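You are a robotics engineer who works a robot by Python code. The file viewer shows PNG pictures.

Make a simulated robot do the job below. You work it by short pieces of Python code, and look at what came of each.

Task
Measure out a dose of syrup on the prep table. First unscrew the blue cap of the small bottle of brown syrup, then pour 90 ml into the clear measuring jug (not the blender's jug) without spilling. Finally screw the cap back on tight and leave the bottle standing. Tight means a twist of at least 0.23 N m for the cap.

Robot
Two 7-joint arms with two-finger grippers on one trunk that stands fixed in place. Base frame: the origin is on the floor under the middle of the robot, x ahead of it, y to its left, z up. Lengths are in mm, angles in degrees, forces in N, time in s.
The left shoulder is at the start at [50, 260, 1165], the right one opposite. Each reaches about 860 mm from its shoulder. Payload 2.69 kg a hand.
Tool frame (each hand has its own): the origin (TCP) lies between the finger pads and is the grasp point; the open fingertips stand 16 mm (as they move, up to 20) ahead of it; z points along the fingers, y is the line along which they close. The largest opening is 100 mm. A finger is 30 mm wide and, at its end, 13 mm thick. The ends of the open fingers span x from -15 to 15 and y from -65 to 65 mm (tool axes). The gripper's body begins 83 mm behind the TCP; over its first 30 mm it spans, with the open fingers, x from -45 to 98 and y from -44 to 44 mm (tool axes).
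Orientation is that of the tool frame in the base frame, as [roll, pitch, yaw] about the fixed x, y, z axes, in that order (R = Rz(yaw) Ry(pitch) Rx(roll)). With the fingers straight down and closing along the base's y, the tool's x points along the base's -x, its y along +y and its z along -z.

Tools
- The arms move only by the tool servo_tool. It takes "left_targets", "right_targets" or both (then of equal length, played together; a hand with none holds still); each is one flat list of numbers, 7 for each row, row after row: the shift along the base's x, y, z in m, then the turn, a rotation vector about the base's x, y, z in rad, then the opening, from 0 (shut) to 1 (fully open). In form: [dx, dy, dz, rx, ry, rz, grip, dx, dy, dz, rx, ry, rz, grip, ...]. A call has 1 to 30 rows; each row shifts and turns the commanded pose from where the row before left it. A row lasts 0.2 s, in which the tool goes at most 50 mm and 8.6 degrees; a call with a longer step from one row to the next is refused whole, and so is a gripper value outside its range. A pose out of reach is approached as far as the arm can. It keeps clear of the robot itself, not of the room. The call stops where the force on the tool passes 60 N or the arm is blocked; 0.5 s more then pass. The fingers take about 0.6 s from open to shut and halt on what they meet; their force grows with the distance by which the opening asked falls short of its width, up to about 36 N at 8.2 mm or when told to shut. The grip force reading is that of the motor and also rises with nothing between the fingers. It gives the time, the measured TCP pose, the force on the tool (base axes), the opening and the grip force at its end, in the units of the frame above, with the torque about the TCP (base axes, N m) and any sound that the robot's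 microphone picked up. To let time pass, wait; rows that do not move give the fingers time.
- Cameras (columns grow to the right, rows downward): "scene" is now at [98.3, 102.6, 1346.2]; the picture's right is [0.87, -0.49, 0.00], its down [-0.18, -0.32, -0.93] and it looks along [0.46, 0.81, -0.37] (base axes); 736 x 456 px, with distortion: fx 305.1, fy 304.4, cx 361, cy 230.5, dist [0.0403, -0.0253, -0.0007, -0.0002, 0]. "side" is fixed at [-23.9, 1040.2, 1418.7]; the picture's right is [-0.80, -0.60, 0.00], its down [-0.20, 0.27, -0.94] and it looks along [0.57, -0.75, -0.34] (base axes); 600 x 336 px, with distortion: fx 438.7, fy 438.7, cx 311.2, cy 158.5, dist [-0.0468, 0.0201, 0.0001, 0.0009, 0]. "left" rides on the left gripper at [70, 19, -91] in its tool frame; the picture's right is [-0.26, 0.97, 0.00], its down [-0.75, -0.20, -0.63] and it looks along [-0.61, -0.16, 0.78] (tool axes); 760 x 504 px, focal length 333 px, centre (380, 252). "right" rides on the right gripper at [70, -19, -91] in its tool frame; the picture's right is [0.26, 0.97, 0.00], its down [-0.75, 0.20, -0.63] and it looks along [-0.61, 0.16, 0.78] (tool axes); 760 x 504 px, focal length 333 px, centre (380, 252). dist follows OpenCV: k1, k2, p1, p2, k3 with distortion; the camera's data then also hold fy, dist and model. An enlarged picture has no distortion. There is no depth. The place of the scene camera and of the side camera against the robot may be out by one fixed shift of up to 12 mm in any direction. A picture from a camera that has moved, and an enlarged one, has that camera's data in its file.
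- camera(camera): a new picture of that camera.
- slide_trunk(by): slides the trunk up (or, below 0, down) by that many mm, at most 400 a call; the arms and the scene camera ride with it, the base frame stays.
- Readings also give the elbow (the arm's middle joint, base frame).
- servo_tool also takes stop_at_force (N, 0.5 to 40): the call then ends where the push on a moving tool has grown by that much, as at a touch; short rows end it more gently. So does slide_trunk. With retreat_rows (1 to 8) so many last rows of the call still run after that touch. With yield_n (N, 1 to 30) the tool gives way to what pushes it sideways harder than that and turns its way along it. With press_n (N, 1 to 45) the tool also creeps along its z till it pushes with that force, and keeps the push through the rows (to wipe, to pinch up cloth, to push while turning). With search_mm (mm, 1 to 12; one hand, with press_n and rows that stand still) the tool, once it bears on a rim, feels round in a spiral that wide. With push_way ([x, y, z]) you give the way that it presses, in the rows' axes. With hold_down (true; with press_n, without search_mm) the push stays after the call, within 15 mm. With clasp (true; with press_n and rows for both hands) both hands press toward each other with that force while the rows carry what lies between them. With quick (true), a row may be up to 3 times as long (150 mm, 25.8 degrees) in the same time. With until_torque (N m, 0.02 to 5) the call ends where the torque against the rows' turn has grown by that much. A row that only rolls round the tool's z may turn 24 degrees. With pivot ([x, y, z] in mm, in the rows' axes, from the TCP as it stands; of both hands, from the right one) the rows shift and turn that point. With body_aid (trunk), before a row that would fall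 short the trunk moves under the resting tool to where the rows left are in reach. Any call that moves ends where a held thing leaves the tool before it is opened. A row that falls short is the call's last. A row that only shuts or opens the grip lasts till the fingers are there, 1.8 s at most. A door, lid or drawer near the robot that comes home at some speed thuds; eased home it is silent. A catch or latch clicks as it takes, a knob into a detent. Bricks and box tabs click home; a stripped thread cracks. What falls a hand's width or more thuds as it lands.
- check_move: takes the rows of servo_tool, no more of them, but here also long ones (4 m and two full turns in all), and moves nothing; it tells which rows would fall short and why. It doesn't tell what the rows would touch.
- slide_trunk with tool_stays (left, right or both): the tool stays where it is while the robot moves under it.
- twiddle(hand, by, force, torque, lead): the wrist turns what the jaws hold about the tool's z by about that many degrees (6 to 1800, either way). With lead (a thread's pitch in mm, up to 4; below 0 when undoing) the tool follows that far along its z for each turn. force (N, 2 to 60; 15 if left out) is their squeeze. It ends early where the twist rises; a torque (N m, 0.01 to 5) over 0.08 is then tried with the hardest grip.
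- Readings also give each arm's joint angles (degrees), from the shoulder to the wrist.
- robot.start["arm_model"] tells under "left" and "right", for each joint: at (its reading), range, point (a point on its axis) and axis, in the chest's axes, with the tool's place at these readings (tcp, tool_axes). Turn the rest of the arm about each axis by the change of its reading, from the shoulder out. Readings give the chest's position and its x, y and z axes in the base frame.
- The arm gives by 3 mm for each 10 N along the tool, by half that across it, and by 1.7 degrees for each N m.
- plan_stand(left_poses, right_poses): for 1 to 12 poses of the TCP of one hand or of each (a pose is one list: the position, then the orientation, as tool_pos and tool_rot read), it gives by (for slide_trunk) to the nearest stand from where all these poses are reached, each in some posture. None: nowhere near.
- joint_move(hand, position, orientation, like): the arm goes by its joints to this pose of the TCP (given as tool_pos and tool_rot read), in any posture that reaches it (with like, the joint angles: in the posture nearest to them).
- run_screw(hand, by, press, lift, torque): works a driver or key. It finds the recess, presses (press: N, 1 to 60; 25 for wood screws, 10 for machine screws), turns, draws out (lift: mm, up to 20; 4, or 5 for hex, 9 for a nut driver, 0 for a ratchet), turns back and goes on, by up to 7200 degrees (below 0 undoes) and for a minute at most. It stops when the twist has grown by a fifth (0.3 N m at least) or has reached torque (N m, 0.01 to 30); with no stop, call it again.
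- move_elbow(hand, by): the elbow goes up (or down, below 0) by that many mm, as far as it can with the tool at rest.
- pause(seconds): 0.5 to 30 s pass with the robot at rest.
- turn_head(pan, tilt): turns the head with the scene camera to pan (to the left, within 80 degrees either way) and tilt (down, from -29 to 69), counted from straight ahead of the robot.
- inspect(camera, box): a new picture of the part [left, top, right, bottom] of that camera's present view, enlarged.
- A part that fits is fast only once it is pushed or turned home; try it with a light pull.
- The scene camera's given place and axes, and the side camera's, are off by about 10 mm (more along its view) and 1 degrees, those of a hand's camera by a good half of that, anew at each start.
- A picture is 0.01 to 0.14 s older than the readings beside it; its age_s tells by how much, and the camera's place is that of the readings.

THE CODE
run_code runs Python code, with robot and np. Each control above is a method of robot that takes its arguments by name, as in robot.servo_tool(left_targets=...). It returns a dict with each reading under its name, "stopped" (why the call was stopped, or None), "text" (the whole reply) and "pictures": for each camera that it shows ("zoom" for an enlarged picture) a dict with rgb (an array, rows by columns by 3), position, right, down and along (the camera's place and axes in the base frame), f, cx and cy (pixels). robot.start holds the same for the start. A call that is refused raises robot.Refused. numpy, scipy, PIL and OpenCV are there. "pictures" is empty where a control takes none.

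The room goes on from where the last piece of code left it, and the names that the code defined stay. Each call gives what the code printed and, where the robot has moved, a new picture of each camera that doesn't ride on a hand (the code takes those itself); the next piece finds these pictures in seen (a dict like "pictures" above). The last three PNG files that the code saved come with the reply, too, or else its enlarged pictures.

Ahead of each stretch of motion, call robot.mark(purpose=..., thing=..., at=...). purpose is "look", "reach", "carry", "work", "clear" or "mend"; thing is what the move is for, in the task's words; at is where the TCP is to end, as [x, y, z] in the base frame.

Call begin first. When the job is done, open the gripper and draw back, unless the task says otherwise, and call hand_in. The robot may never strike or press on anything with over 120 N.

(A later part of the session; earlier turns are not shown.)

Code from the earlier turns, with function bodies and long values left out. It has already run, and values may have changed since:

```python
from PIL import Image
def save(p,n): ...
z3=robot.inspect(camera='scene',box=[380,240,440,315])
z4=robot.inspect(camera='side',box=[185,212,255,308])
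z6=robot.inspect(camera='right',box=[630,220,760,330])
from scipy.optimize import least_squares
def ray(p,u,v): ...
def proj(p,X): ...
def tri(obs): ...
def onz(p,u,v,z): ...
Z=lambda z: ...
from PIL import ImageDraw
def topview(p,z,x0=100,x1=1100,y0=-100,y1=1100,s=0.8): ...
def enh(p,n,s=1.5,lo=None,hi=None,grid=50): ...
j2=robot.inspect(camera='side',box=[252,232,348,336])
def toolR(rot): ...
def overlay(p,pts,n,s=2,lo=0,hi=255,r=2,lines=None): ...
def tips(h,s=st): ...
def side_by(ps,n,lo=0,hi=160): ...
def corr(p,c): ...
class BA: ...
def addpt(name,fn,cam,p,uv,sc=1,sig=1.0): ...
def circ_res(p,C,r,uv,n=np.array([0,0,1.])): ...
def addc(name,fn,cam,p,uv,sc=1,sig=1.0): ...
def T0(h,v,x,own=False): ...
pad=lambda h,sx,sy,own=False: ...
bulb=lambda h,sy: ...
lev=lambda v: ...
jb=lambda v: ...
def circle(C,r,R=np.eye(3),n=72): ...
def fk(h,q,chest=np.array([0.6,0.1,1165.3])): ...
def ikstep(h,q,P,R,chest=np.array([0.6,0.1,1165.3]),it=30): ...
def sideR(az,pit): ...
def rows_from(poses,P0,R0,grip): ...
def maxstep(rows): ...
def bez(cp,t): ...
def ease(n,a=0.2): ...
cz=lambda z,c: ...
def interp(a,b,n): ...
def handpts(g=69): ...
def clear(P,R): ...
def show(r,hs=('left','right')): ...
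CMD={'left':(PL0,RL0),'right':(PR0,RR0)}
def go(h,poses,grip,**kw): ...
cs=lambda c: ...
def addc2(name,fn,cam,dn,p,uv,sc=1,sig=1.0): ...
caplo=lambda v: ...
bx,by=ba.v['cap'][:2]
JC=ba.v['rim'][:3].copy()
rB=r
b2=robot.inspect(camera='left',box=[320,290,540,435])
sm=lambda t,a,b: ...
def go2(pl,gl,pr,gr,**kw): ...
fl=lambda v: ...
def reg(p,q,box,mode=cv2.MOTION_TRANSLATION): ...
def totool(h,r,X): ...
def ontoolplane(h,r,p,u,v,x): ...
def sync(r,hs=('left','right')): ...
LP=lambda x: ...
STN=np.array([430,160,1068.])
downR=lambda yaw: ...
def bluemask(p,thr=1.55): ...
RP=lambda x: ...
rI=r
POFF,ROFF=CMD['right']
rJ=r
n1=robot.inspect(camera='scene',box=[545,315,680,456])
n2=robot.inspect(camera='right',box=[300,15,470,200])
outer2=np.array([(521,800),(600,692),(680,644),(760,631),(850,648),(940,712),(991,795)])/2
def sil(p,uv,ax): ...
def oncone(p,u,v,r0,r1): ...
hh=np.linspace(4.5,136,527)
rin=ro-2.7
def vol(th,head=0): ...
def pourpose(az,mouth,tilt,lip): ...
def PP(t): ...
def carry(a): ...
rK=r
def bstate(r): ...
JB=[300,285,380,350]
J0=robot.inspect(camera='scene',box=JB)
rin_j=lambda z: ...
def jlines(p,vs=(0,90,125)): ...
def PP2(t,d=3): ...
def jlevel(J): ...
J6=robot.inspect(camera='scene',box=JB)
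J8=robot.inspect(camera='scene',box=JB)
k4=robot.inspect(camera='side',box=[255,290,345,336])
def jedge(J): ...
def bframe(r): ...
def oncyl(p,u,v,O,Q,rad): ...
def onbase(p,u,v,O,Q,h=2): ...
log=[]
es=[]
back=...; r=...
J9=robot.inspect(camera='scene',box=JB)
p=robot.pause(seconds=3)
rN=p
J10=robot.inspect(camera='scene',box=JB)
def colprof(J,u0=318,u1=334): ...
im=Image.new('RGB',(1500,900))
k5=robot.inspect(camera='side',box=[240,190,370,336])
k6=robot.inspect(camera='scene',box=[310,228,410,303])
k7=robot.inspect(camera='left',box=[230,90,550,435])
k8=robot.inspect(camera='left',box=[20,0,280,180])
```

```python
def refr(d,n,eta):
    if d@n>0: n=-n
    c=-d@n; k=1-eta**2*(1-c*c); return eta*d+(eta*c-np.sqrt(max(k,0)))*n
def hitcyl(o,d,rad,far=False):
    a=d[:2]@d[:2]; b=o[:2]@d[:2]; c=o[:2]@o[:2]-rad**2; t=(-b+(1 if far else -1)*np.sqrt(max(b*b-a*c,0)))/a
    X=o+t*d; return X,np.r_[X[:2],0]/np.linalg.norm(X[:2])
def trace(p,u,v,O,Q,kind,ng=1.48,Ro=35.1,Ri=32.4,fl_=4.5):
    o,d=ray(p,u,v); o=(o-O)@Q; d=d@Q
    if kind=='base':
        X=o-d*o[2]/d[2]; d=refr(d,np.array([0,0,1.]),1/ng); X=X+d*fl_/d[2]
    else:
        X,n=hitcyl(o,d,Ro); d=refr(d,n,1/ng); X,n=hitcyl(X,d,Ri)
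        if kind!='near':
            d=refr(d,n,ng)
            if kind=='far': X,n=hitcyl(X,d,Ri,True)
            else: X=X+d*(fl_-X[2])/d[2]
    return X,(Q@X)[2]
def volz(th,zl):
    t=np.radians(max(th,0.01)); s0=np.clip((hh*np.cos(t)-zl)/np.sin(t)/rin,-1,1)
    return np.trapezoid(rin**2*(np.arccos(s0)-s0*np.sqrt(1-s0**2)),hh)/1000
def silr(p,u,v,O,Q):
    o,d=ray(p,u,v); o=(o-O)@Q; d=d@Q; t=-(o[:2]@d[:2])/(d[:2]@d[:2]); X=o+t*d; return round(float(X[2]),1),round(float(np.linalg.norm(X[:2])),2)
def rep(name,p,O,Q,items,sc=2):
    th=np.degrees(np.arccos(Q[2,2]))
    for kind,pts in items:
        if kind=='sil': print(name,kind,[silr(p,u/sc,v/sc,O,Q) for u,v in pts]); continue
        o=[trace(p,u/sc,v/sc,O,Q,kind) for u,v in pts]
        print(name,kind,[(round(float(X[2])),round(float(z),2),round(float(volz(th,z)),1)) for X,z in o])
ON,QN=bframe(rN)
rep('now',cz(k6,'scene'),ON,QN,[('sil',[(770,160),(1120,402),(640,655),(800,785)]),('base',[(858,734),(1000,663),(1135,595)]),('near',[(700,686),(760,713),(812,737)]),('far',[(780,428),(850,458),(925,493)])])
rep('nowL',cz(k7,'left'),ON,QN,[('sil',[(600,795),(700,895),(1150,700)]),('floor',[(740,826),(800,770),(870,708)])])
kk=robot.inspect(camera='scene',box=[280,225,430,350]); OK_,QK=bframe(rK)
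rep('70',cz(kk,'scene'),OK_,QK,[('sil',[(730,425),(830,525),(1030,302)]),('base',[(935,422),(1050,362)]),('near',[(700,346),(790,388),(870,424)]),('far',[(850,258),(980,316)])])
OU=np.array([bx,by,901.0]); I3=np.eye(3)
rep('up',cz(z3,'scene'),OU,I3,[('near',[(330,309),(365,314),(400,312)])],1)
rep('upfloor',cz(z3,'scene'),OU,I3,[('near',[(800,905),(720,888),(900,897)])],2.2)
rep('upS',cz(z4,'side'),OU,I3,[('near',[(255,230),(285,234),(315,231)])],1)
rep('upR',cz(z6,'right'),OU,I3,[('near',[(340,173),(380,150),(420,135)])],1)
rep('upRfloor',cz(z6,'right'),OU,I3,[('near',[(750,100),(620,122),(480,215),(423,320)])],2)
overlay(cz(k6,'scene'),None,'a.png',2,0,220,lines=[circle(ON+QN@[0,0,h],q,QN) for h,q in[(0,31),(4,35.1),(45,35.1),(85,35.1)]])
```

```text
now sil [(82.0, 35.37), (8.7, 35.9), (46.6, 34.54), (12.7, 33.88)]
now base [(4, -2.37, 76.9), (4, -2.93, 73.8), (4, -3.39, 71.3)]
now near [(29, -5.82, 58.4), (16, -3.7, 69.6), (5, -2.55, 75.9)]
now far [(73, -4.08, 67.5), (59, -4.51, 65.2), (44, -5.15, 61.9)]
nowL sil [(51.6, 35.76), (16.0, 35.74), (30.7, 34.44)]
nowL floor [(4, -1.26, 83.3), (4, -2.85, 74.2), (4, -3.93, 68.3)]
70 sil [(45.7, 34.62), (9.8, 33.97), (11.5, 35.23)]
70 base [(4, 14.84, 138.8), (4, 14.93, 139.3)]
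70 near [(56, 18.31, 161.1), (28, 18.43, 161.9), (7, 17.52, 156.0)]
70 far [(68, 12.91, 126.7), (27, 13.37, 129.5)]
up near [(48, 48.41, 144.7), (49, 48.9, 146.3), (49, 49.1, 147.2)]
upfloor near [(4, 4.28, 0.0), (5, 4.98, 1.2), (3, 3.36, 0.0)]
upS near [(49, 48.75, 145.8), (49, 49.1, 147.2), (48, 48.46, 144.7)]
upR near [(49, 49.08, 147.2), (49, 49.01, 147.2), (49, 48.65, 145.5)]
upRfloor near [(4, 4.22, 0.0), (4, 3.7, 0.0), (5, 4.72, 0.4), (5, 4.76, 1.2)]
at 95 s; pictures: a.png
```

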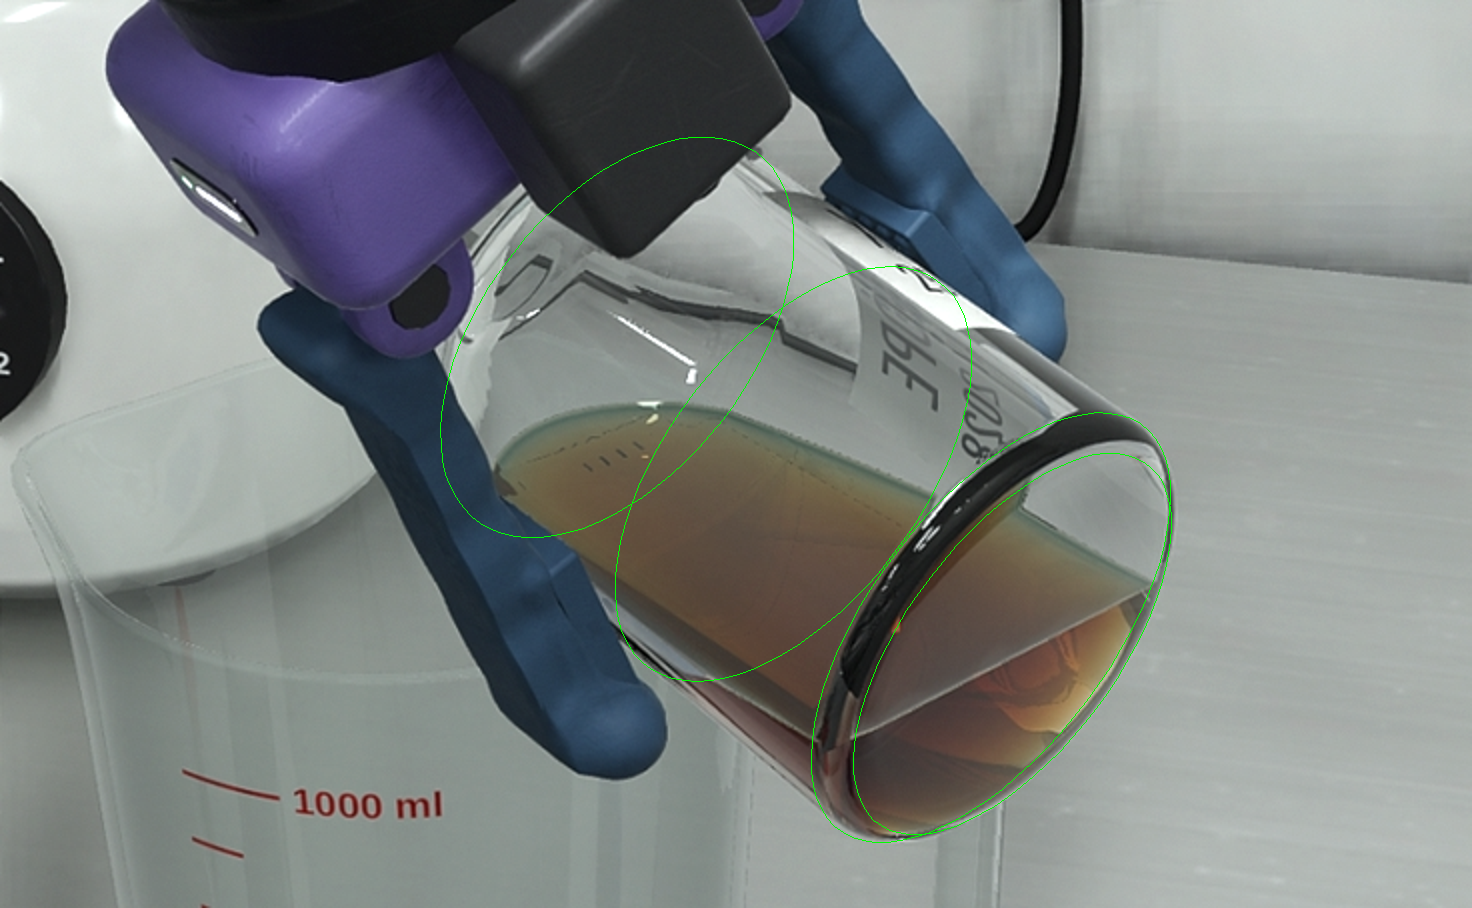

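```python
def wallprof(J,cam,angs,zs,ch=None):
    p=cz(J,cam); a=np.asarray(p['rgb']).astype(np.float32); a=a.mean(2) if ch is None else a[...,ch]
    from scipy.ndimage import map_coordinates
    ang=np.radians(angs)
    X=np.stack([JC[0]+rin_j(zs)[None]*np.cos(ang)[:,None],JC[1]+rin_j(zs)[None]*np.sin(ang)[:,None],np.tile(zs,(len(ang),1))],-1)
    uv=proj(p,X.reshape(-1,3))
    return map_coordinates(a,[uv[:,1]-0.5,uv[:,0]-0.5],order=3).reshape(len(ang),len(zs))
k4b=robot.inspect(camera='side',box=[255,290,345,336])
zs=np.arange(922,898,-0.05)
strips=[];lab=[]
for J,cam,angs in [(J0,'scene',np.arange(20,110,0.25)),(J8,'scene',np.arange(20,110,0.25)),(J10,'scene',np.arange(20,110,0.25)),(J6,'scene',np.arange(20,110,0.25)),(j2,'side',np.arange(-97,-7,0.25)),(k4,'side',np.arange(-97,-7,0.25)),(k4b,'side',np.arange(-97,-7,0.25)),(J10,'scene',np.arange(200,290,0.25))]:
    strips.append(wallprof(J,cam,angs,zs,0).T)
A=np.vstack([np.hstack(strips[:4]),np.hstack(strips[4:])]); im=Image.fromarray((np.clip((A-50)/100,0,1)*255).astype(np.uint8)).convert('RGB'); d=ImageDraw.Draw(im)
for k in(0,1):
    for z in range(900,922,2):
        for x in range(0,1440,360): y=k*480+(922-z)*20; d.line([(x,y),(x+12,y)],fill=(255,0,0)); d.text((x+14,y-5),str(z),fill=(255,0,0))
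im.save('a.png')
from scipy.ndimage import gaussian_filter1d as g1d
for i in(1,2,5,6):
    v=np.median(strips[i][:,100:260],1); dv=g1d(v,3,order=1); d2_=g1d(v,5,order=2)
    e=zs[np.argmin(dv*(zs>912.5))]; dl=zs[np.argmax(d2_*((zs>906.5)&(zs<909.8)))]; print(i,'edge',round(e,2),'dark line',round(dl,2))
for cam,an in(('scene',65),('side',-52)):
    o=cz(J10 if cam=='scene' else k4b,cam)['position']; X=np.array([JC[0]+48*np.cos(np.radians(an)),JC[1]+48*np.sin(np.radians(an)),908]); ti=np.arctan2(np.linalg.norm((X-o)[:2]),o[2]-X[2])
    print(cam,np.degrees(ti),[(n,round(1-np.tan(np.arcsin(np.sin(ti)/n))/np.tan(ti),3)) for n in(1.33,1.4,1.45,1.5)])
```

```text
1 edge 913.6 dark line 908.35
2 edge 915.3 dark line 909.15
5 edge 913.3 dark line 908.0
6 edge 914.95 dark line 908.65
scene 53.99577174720233 [(1.33, np.float64(0.443)), (1.4, np.float64(0.486)), (1.45, np.float64(0.511)), (1.5, np.float64(0.535))]
side 50.39435554801931 [(1.33, np.float64(0.412)), (1.4, np.float64(0.455)), (1.45, np.float64(0.481)), (1.5, np.float64(0.505))]
at 95 s; pictures: a.png
```

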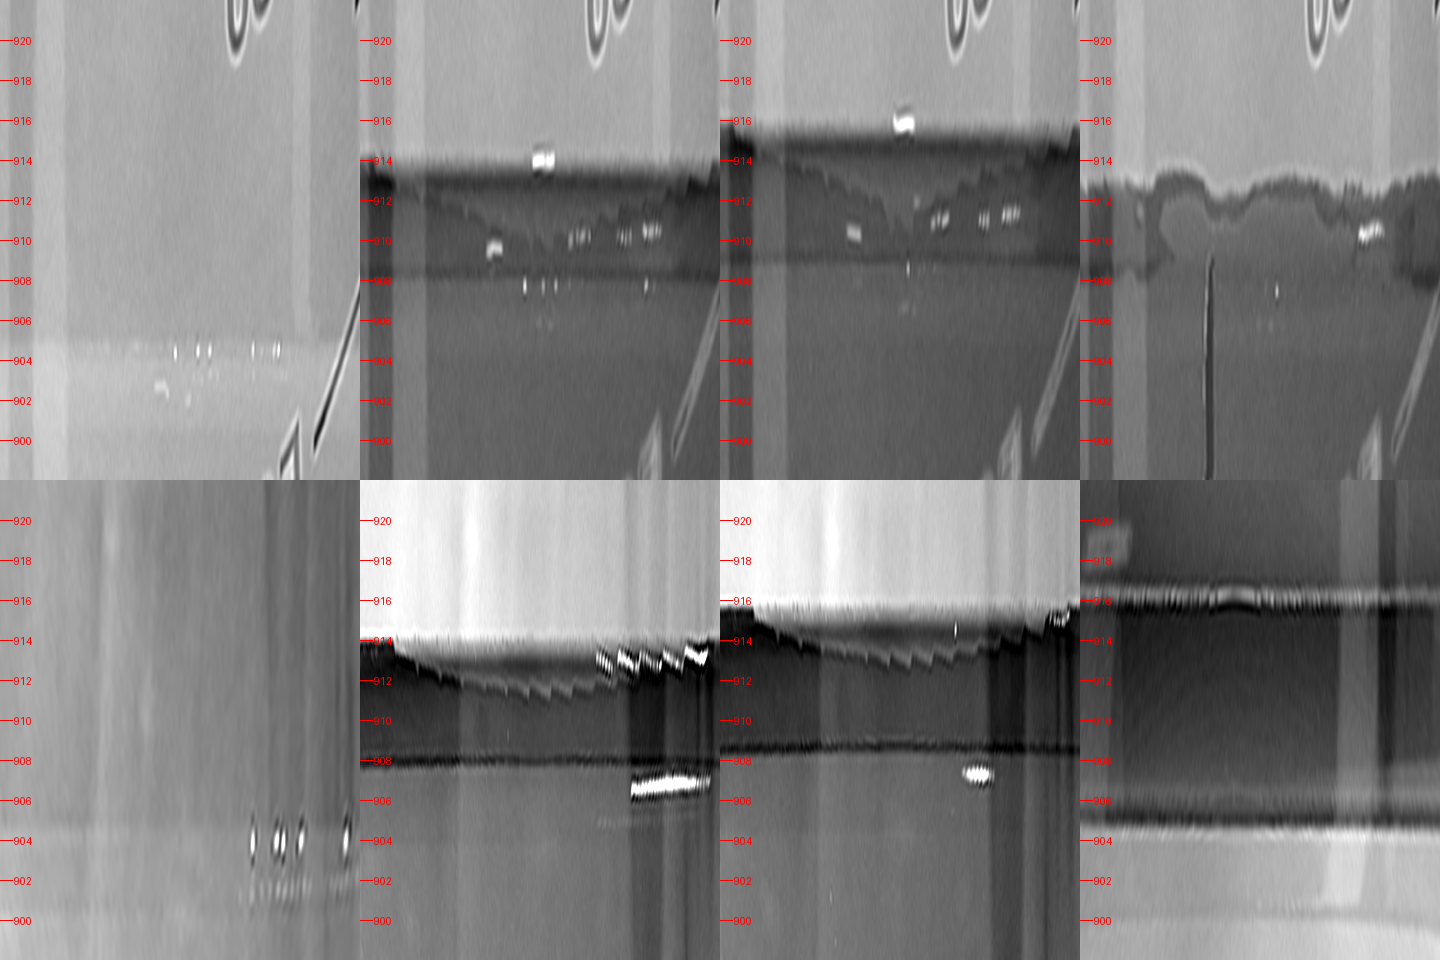

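```python
robot.mark(purpose='work',thing='pour syrup into the clear measuring jug',at=fl(PP2(96.6)[0]))
r=go('left',[PP2(t) for t in(80,83.5,87,90.5,93.5,95.5,96.6)],0); print(r['time_s'],bstate(r)[0])
log=[];es=[];back=False
for i in range(12):
    J=robot.inspect(camera='scene',box=JB); e=jedge(J); log.append(J); es.append(e); print(i,e)
    if e>=917.7:
        r=go('left',[PP2(t) for t in(92.5,87,82,78)],0); back=True; break
    if i>=3 and abs(e-es[-3])<0.08: break
    p=robot.pause(seconds=0.5); print('  t',p['time_s'])
print('back',back)
im=Image.new('RGB',(1500,908))
for i,J in enumerate(log[:6]): im.paste(Image.fromarray(np.asarray(Z(J)['rgb']).astype(np.uint8)[:,80:580]),((i%3)*500,(i//3)*454))
im.save('a.png')
p=robot.pause(seconds=3); print(p['time_s'],p.get('left_mean force')); rO=p
J11=robot.inspect(camera='scene',box=JB); print(jedge(J11)); overlay(cz(J11,'scene'),None,'b.png',2,0,200,lines=jlines(0))
```

```text
96.3 96.76609272548184
0 915.75
  t 96.9
1 917.25
  t 97.4
2 917.5
  t 98.0
3 917.8
back True
102.7 [0.14, 0.03, -2.99]
916.8
at 103 s; pictures: scene, side, a.png, b.png
```

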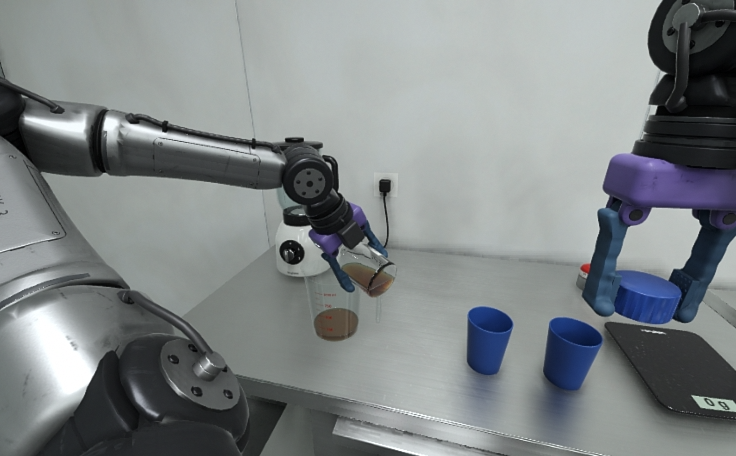

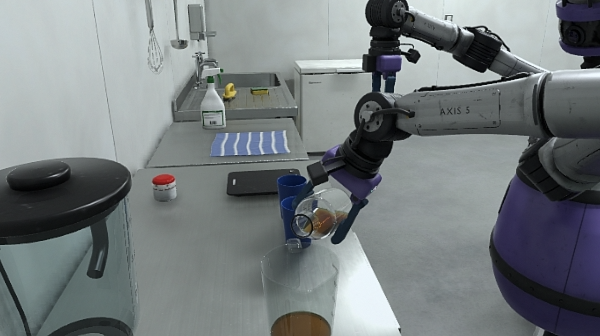

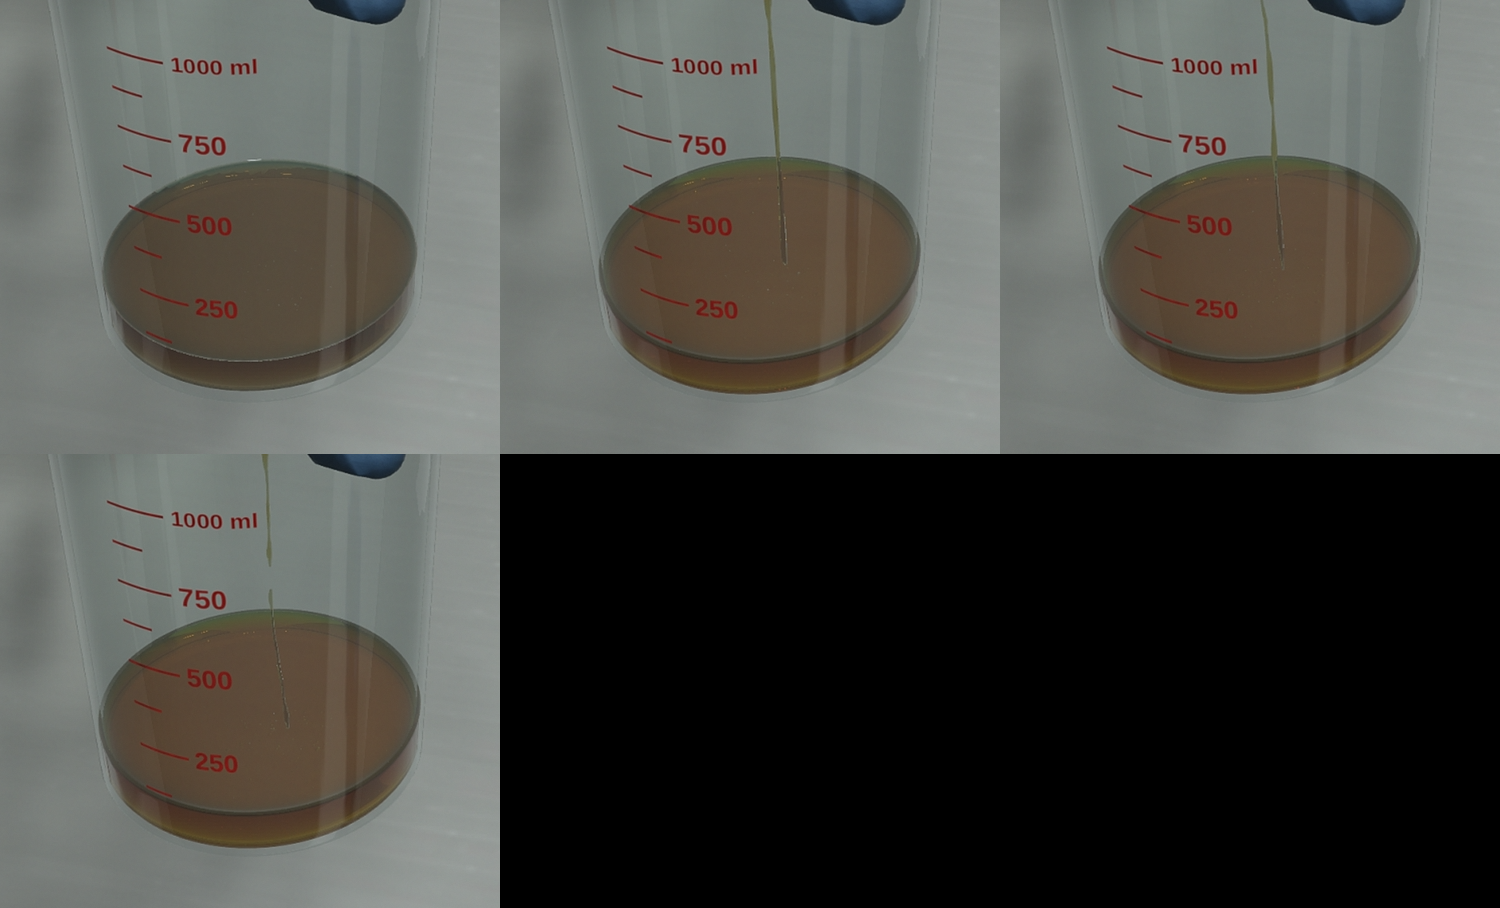

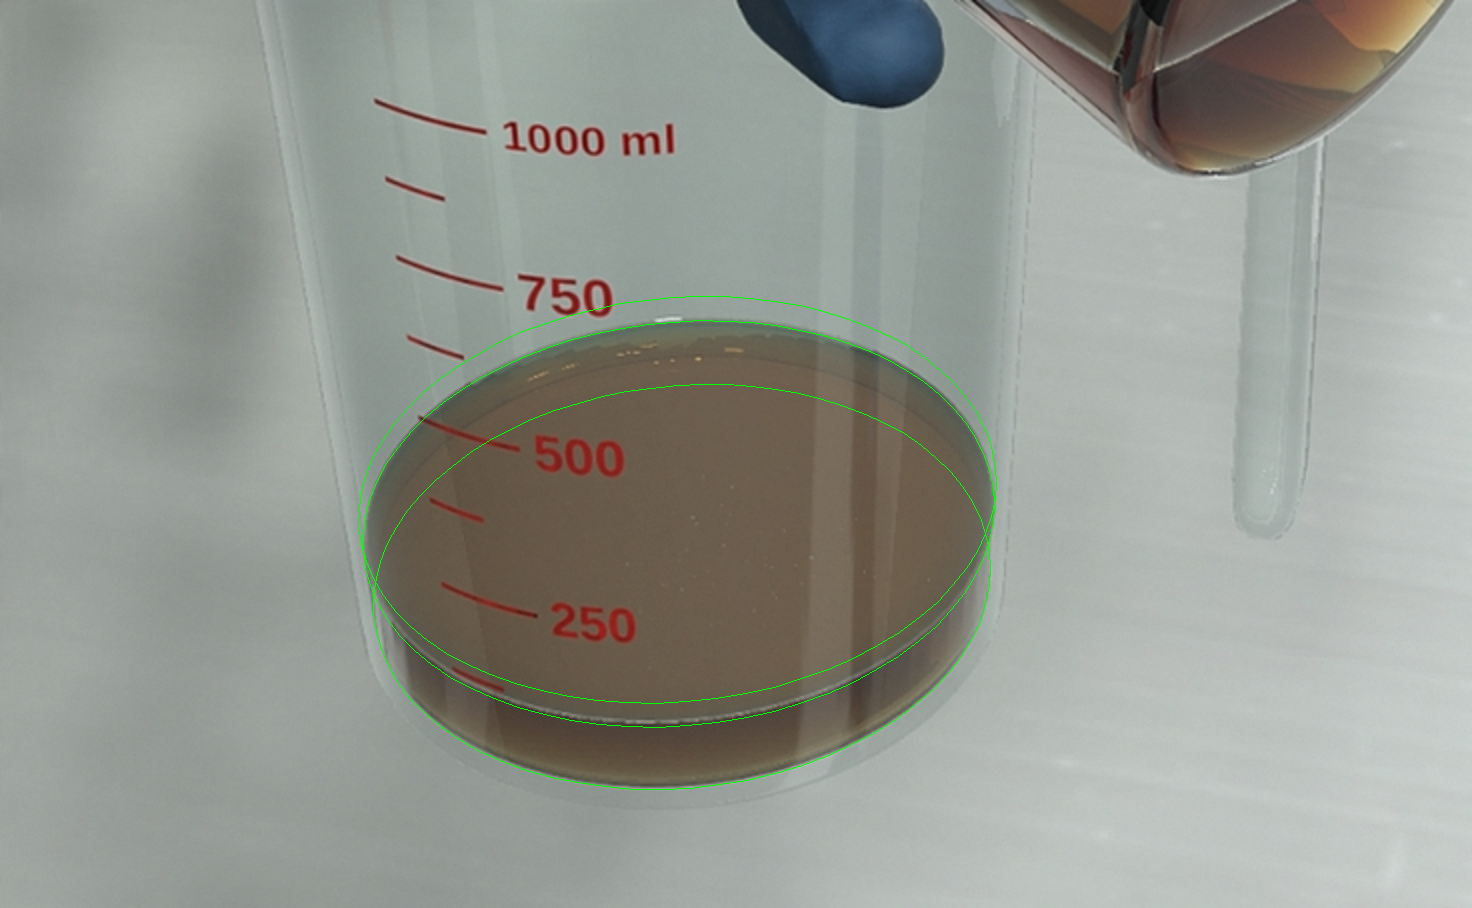

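```python
ss=ease(30,0.17); pathb=[]
D0=PP2(70)[0]-PP(70)[0]
for s_ in ss:
    a=1.06*(1-s_)
    if a>1: pathb.append(PP2(70+8*(a-1)/0.06))
    else:
        P,R=carry(max(a,0)); pathb.append((P+D0*sm(a,0.75,1)+[0,0,5*np.sin(np.pi*np.clip((a-0.75)/0.25,0,1))],R))
rows=rows_from(pathb,*CMD['left'],0); print(np.round(maxstep(rows),1),[float(min(clear(*p))) for p in pathb[:12]]); ck=robot.check_move(left_targets=rows)['text']; print(ck,pathb[-1][0])
if ck.startswith('every') and min(min(clear(*p)) for p in pathb)>8 and maxstep(rows)[1]<8.6:
    robot.mark(purpose='carry',thing='small bottle of brown syrup',at=fl(STN))
    r=go('left',pathb,0); show(r); rP=r
    b2n=robot.inspect(camera='left',box=[320,290,540,435]); enh(Z(b2n),'a.png',2,20,200)
    n3=robot.inspect(camera='scene',box=[545,315,680,456]); enh(Z(n3),'b.png',2,0,220)
    n4=robot.inspect(camera='right',box=[300,15,470,200]); enh(Z(n4),'c.png',2,0,220)
```

```text
[28.2  7.5] [10.6, 11.3, 9.4, 7.9, 18.1, 24.9, 33.5, 36.0, 37.2, 37.9, 44.0, 52.9]
every row is in reach [ 430.  160. 1068.]
at 103 s; pictures: scene, side
```

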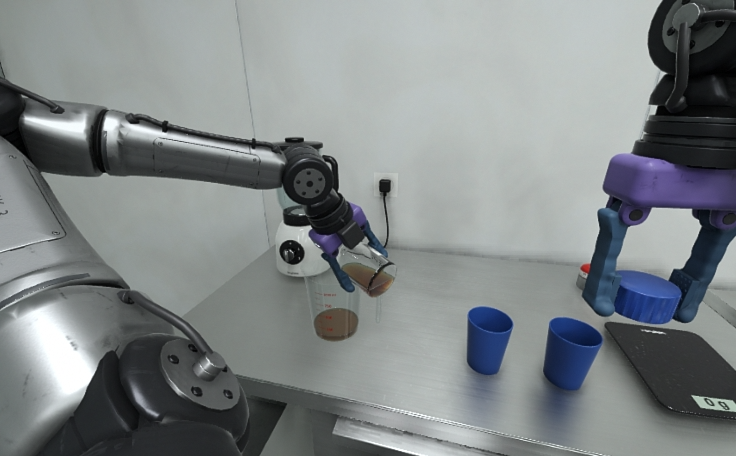

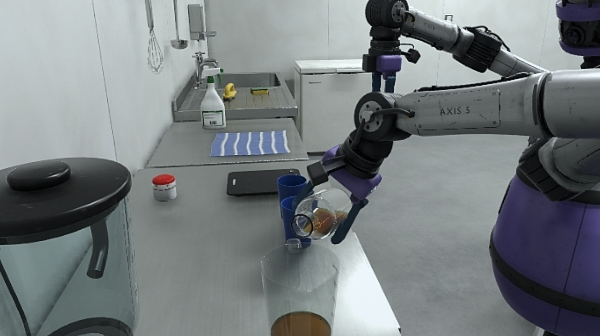

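```python
up=[2,5,9,10,6,3,0]+[0]*23
pathb2=[(P+[0,0,u],R) for (P,R),u in zip(pathb,up)]
rows=rows_from(pathb2,*CMD['left'],0); print(np.round(maxstep(rows),1),[float(min(clear(*p))) for p in pathb2[:10]],[round(p[0][2]) for p in pathb2[:10]]); ck=robot.check_move(left_targets=rows)['text']; print(ck)
if ck.startswith('every') and min(min(clear(*p)) for p in pathb2)>10:
    robot.mark(purpose='carry',thing='small bottle of brown syrup',at=fl(STN))
    r=go('left',pathb2,0); show(r); rP=r
    b2n=robot.inspect(camera='left',box=[320,290,540,435]); enh(Z(b2n),'a.png',2,20,200)
    n3=robot.inspect(camera='scene',box=[545,315,680,456]); enh(Z(n3),'b.png',2,0,220)
    n4=robot.inspect(camera='right',box=[300,15,470,200]); enh(Z(n4),'c.png',2,0,220)
```

```text
[28.2  7.5] [12.5, 11.7, 13.4, 17.2, 23.6, 27.9, 33.5, 36.0, 37.2, 37.9] [1087, 1090, 1095, 1101, 1111, 1120, 1125, 1130, 1130, 1128]
every row is in reach
t 109.7 stopped None chest [0.6, -0.0, 1166.4]
left [430.1, 161.3, 1066.5] [179.6, -78.3, -59.8] F [-0.1, -0.1, -3.8] T [-0.03, -0.01, -0.04] gap 71.1 34.9 
   q [-45.5, 110.4, 27.6, 133.0, -111.7, -12.9, 17.6] elb [151.3, 566.1, 1240.0]
right [430.5, 165.6, 1190.1] [179.8, 0.1, -129.9] F [-0.3, 0.0, -0.3] T [0.01, 0.03, 0.02] gap 46.8 35.5 
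   q [116.3, -21.3, -80.9, 46.2, -71.0, 105.7, -157.9] elb [317.3, -122.7, 1302.2]
>> left joints allow a turn about the tool's z of: [230.0, -160.0]
at 110 s; pictures: scene, side, a.png, b.png, c.png
```

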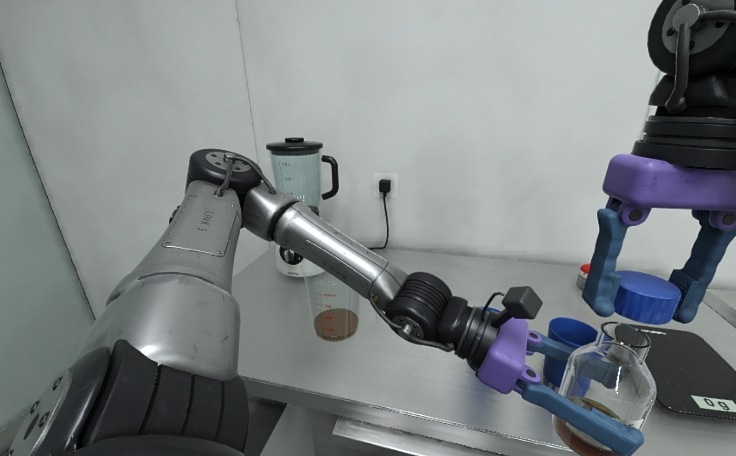

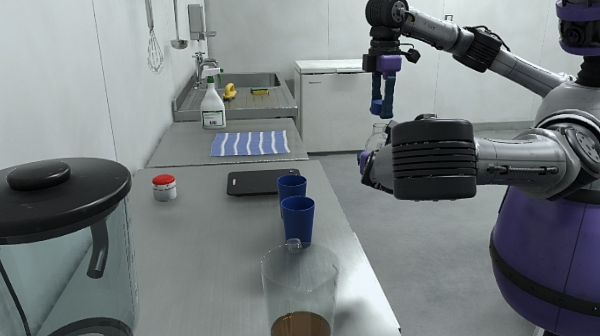

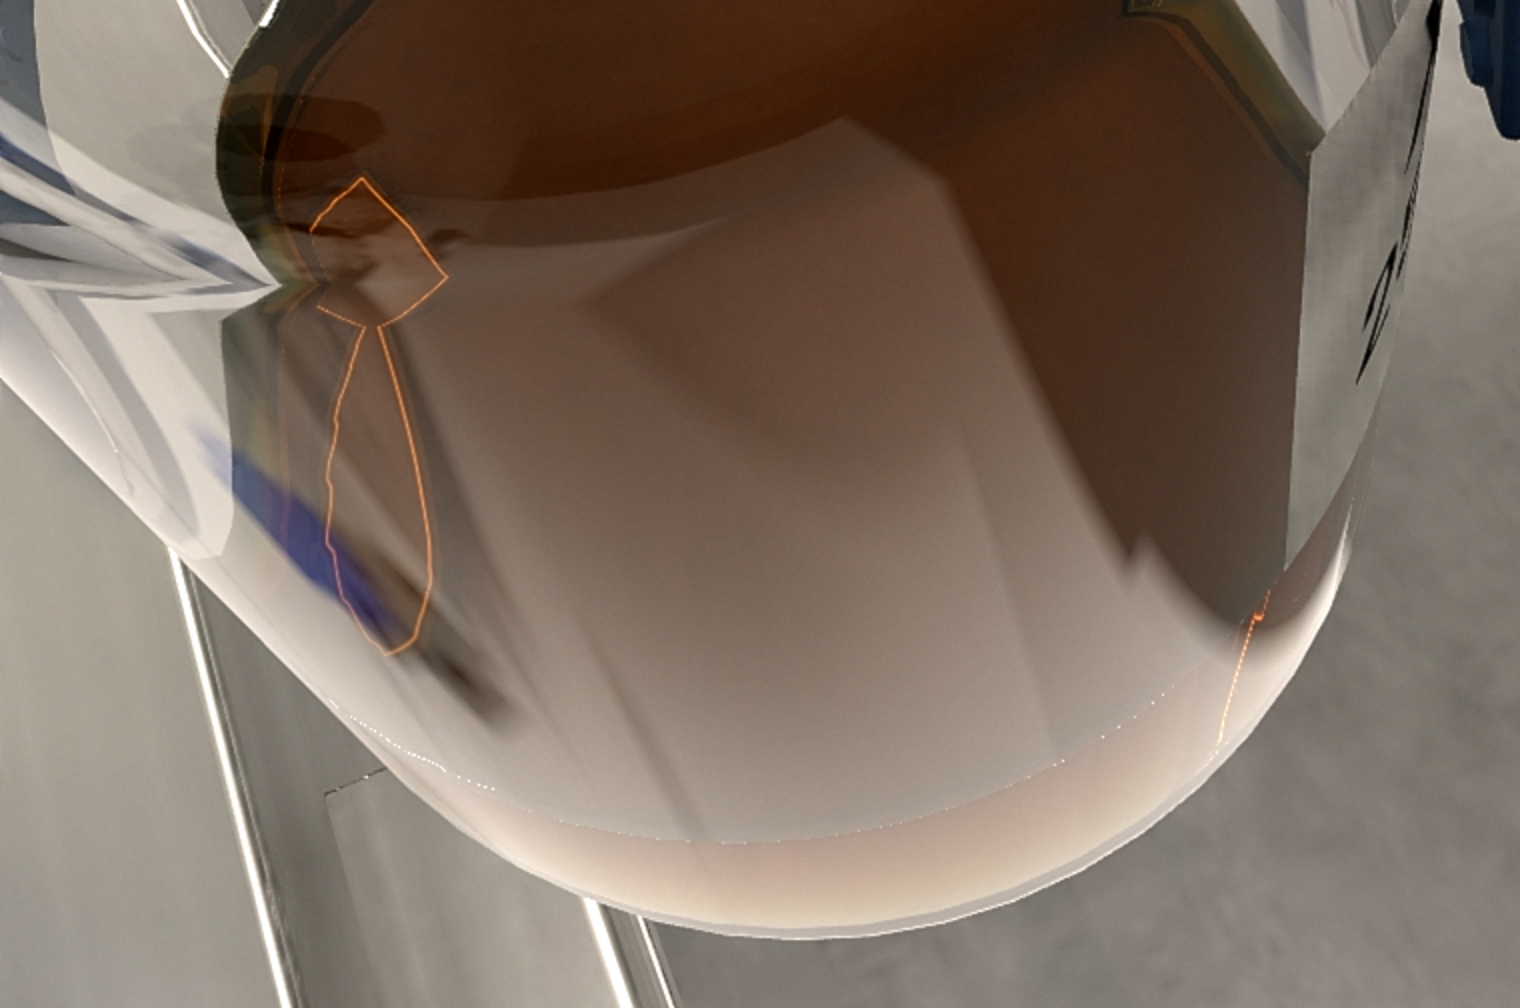

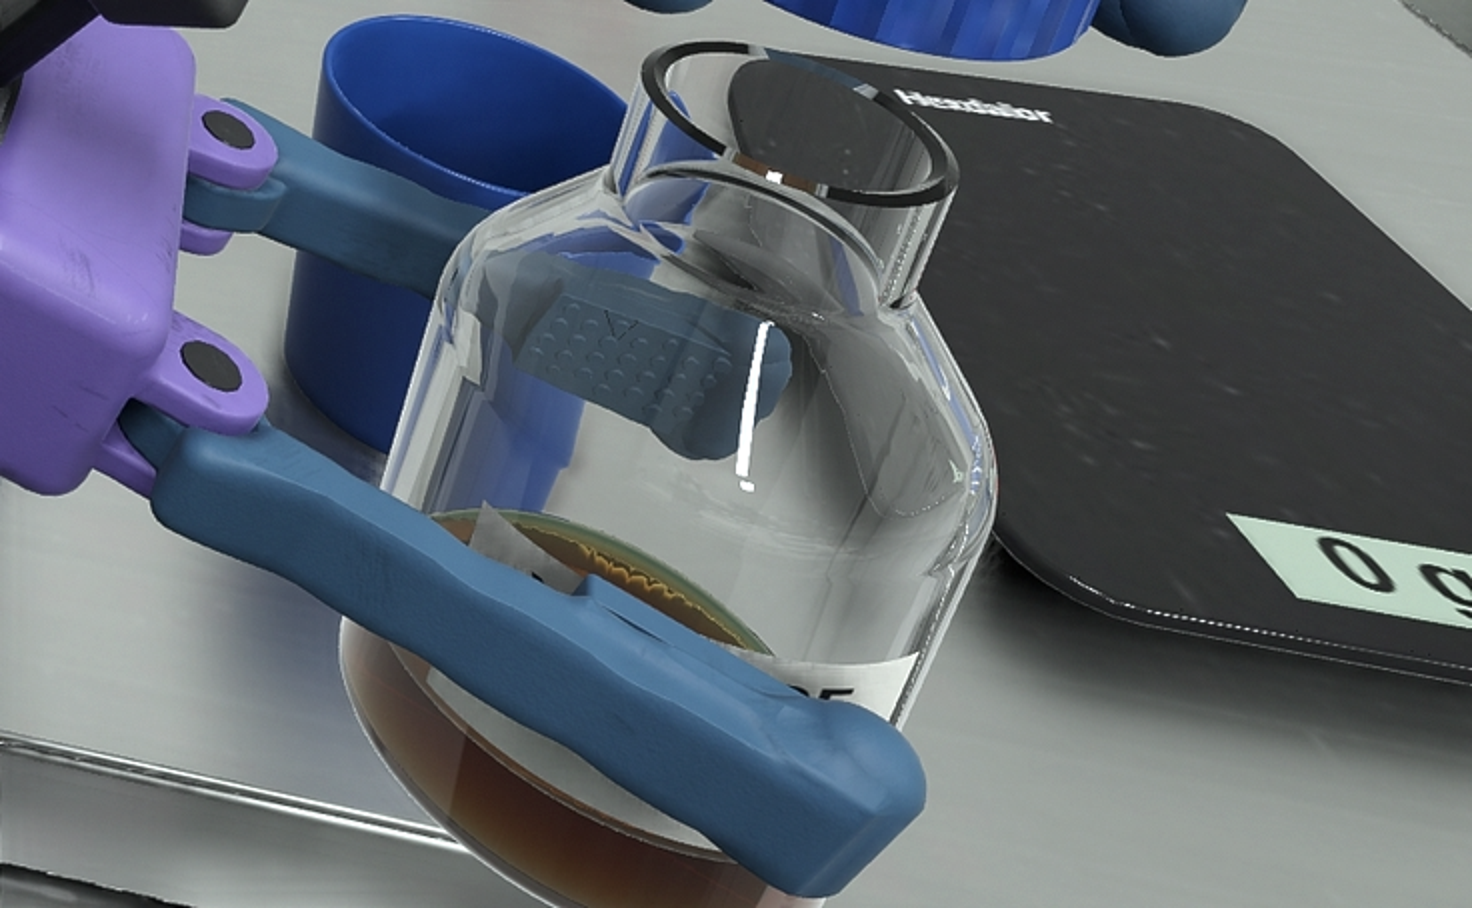

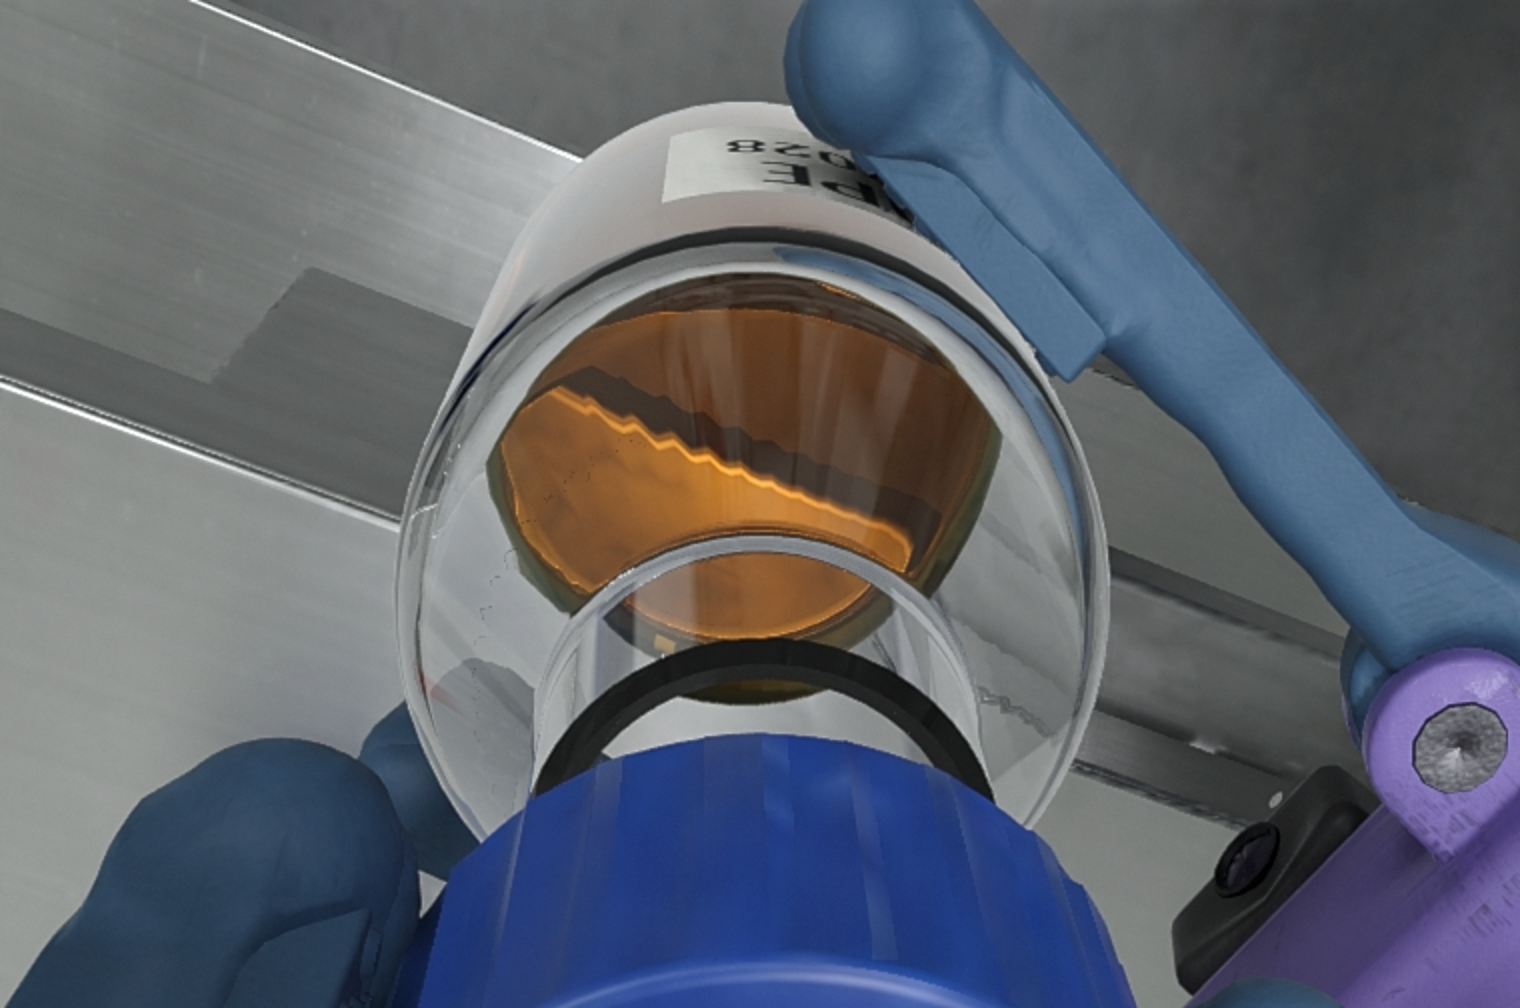

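```python
OP,QP=bframe(rP)
def ringh(name,p,O,Q,pts,sc): 
    h=[trace(p,u/sc,v/sc,O,Q,'near')[0][2] for u,v in pts]; print(name,np.round(h,2)); return np.mean(h)
def fitO(p,O,Q,sils,sc):
    s=least_squares(lambda x:[ (lambda X:X)(circ_res(p,O+Q@[x[0],x[1],3.0],35.0,np.array([uv])/sc,Q[:,2])[0]) for uv in sils],[0,0]); print(' shift',np.round(s.x,2),np.round(s.fun,1)); return O+Q@np.r_[s.x,0]
pl=cz(b2n,'left'); Of=fitO(pl,OP,QP,[(500,852),(620,909),(800,940),(1000,905),(1150,828),(1280,690)],2)
h1_=ringh('left now',pl,Of,QP,[(400,748),(492,788),(735,843),(900,822),(1062,761)],2)
OB,QB=bframe(rB); OB=OB-[0,0,2]; pl0=cz(b2,'left'); Of0=fitO(pl0,OB,QB,[(500,844),(620,899),(800,928),(1000,892),(1150,812),(1280,675)],2)
h0_=ringh('left before',pl0,Of0,QB,[(300,593),(430,641),(620,661),(830,634),(1030,557),(1195,440)],2)
print('drop',h0_-h1_,'ml',(h0_-h1_)*np.pi*32.4**2/1000)
ringh('scene now',cz(n3,'scene'),OP,QP,[(440,712),(560,803),(700,857)],2)
outer3=np.array([(527,798),(600,700),(680,652),(765,637),(850,652),(940,712),(997,800)])/2
def neckfit(p,pts,z): 
    s=least_squares(lambda x:circ_res(p,np.array([x[0],x[1],z]),18.57,pts),[428,164]); return s.x
print('neck before/now (right cam)',neckfit(cz(n2,'right'),outer2,1147.3),neckfit(cz(n4,'right'),outer3,1146.4))
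print('neck by kinematics',[np.round(O+Q@[0,0,136],1) for O,Q in(bframe(rI),bframe(rP))],'axis',np.round(QP[:,2],4),'right z',np.round(toolR(rP['right_tool_rot'])[:,2],4),'POFF',POFF)
```

```text
shift [ 0.07 -0.21] [-0.4 -0.1  0.5 -0.3  0.6 -0.6]
left now [22.86 24.33 22.11 22.45 22.47]
 shift [0.31 1.1 ] [ 0.2 -0.   0.1 -0.5 -0.1  0.3]
left before [48.78 48.06 48.32 48.38 48.4  48.66]
drop 25.589172780231515 ml 84.3910012969737
scene now [23.82 24.22 24.56]
neck before/now (right cam) [427.70435081 163.64636651] [427.53376259 164.49703642]
neck by kinematics [array([ 428.8,  164.8, 1147.4]), array([ 428. ,  165.2, 1146.5])] axis [-0.0014  0.0053  1.    ] right z [-0.0016  0.0036 -1.    ] POFF [ 429.2  164.5 1153.2]
at 110 s; pictures: none, as the robot has not moved
```

```python
from scipy.ndimage import map_coordinates
def samp(p,X):
    uv=proj(p,X.reshape(-1,3)); a=np.asarray(p['rgb']).astype(np.float32)
    return np.stack([map_coordinates(a[...,c],[uv[:,1]-0.5,uv[:,0]-0.5],order=3).reshape(X.shape[:-1]) for c in range(3)],-1)
def frontal(p,O,Q,bs,hs):
    o=(p['position']-O)@Q; D=np.linalg.norm(o[:2]); a0=np.arctan2(o[1],o[0])
    an=a0+np.sign(bs)*np.arccos(np.abs(bs)/D)
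    X=np.stack(np.broadcast_arrays((np.abs(bs)*np.cos(an))[None],(np.abs(bs)*np.sin(an))[None],hs[:,None]),-1)
    return samp(p,O+X@Q.T)
bs=np.arange(-38,38,0.1); hs=np.arange(85,-35,-0.1)
def rulers(A,n,hi=170):
    im=Image.fromarray((np.clip(A/hi,0,1)*255).astype(np.uint8)); d=ImageDraw.Draw(im)
    for k in range(A.shape[1]//760):
        for b in(-35,-33,-31,0,31,33,35):
            for y in(0,150,300): d.line([(k*760+(b+38)*10,y),(k*760+(b+38)*10,y+10)],fill=(255,0,0))
        for h in range(-30,85,10): d.line([(k*760+372,(85-h)*10),(k*760+380,(85-h)*10)],fill=(0,255,0)); d.text((k*760+350,(85-h)*10-5),str(h),fill=(0,255,0))
    im.save(n)
OJ,QJ=bframe(rJ)
F1=frontal(cz(n1,'scene'),OJ,QJ,bs,hs); F3=frontal(cz(n3,'scene'),OP,QP,bs,hs); rulers(np.hstack([F1,F3]),'a.png')
Fa=frontal(cz(z3,'scene'),OU,I3,bs,hs); Fb=frontal(cz(z4,'side'),OU,I3,bs,hs); rulers(np.hstack([Fa,Fb]),'b.png')
for p,O,Q in((cz(n1,'scene'),OJ,QJ),(cz(n3,'scene'),OP,QP),(cz(z3,'scene'),OU,I3),(cz(z4,'side'),OU,I3)):
    o=(p['position']-O)@Q; print(np.linalg.norm(o[:2]),o[2])
```

```text
336.16308767558576 332.80477237870963
335.5403208216466 335.156906000034
653.4198660162199 443.88756453508154
710.1050582220096 515.6172601331905
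at 110 s; pictures: a.png, b.png
```

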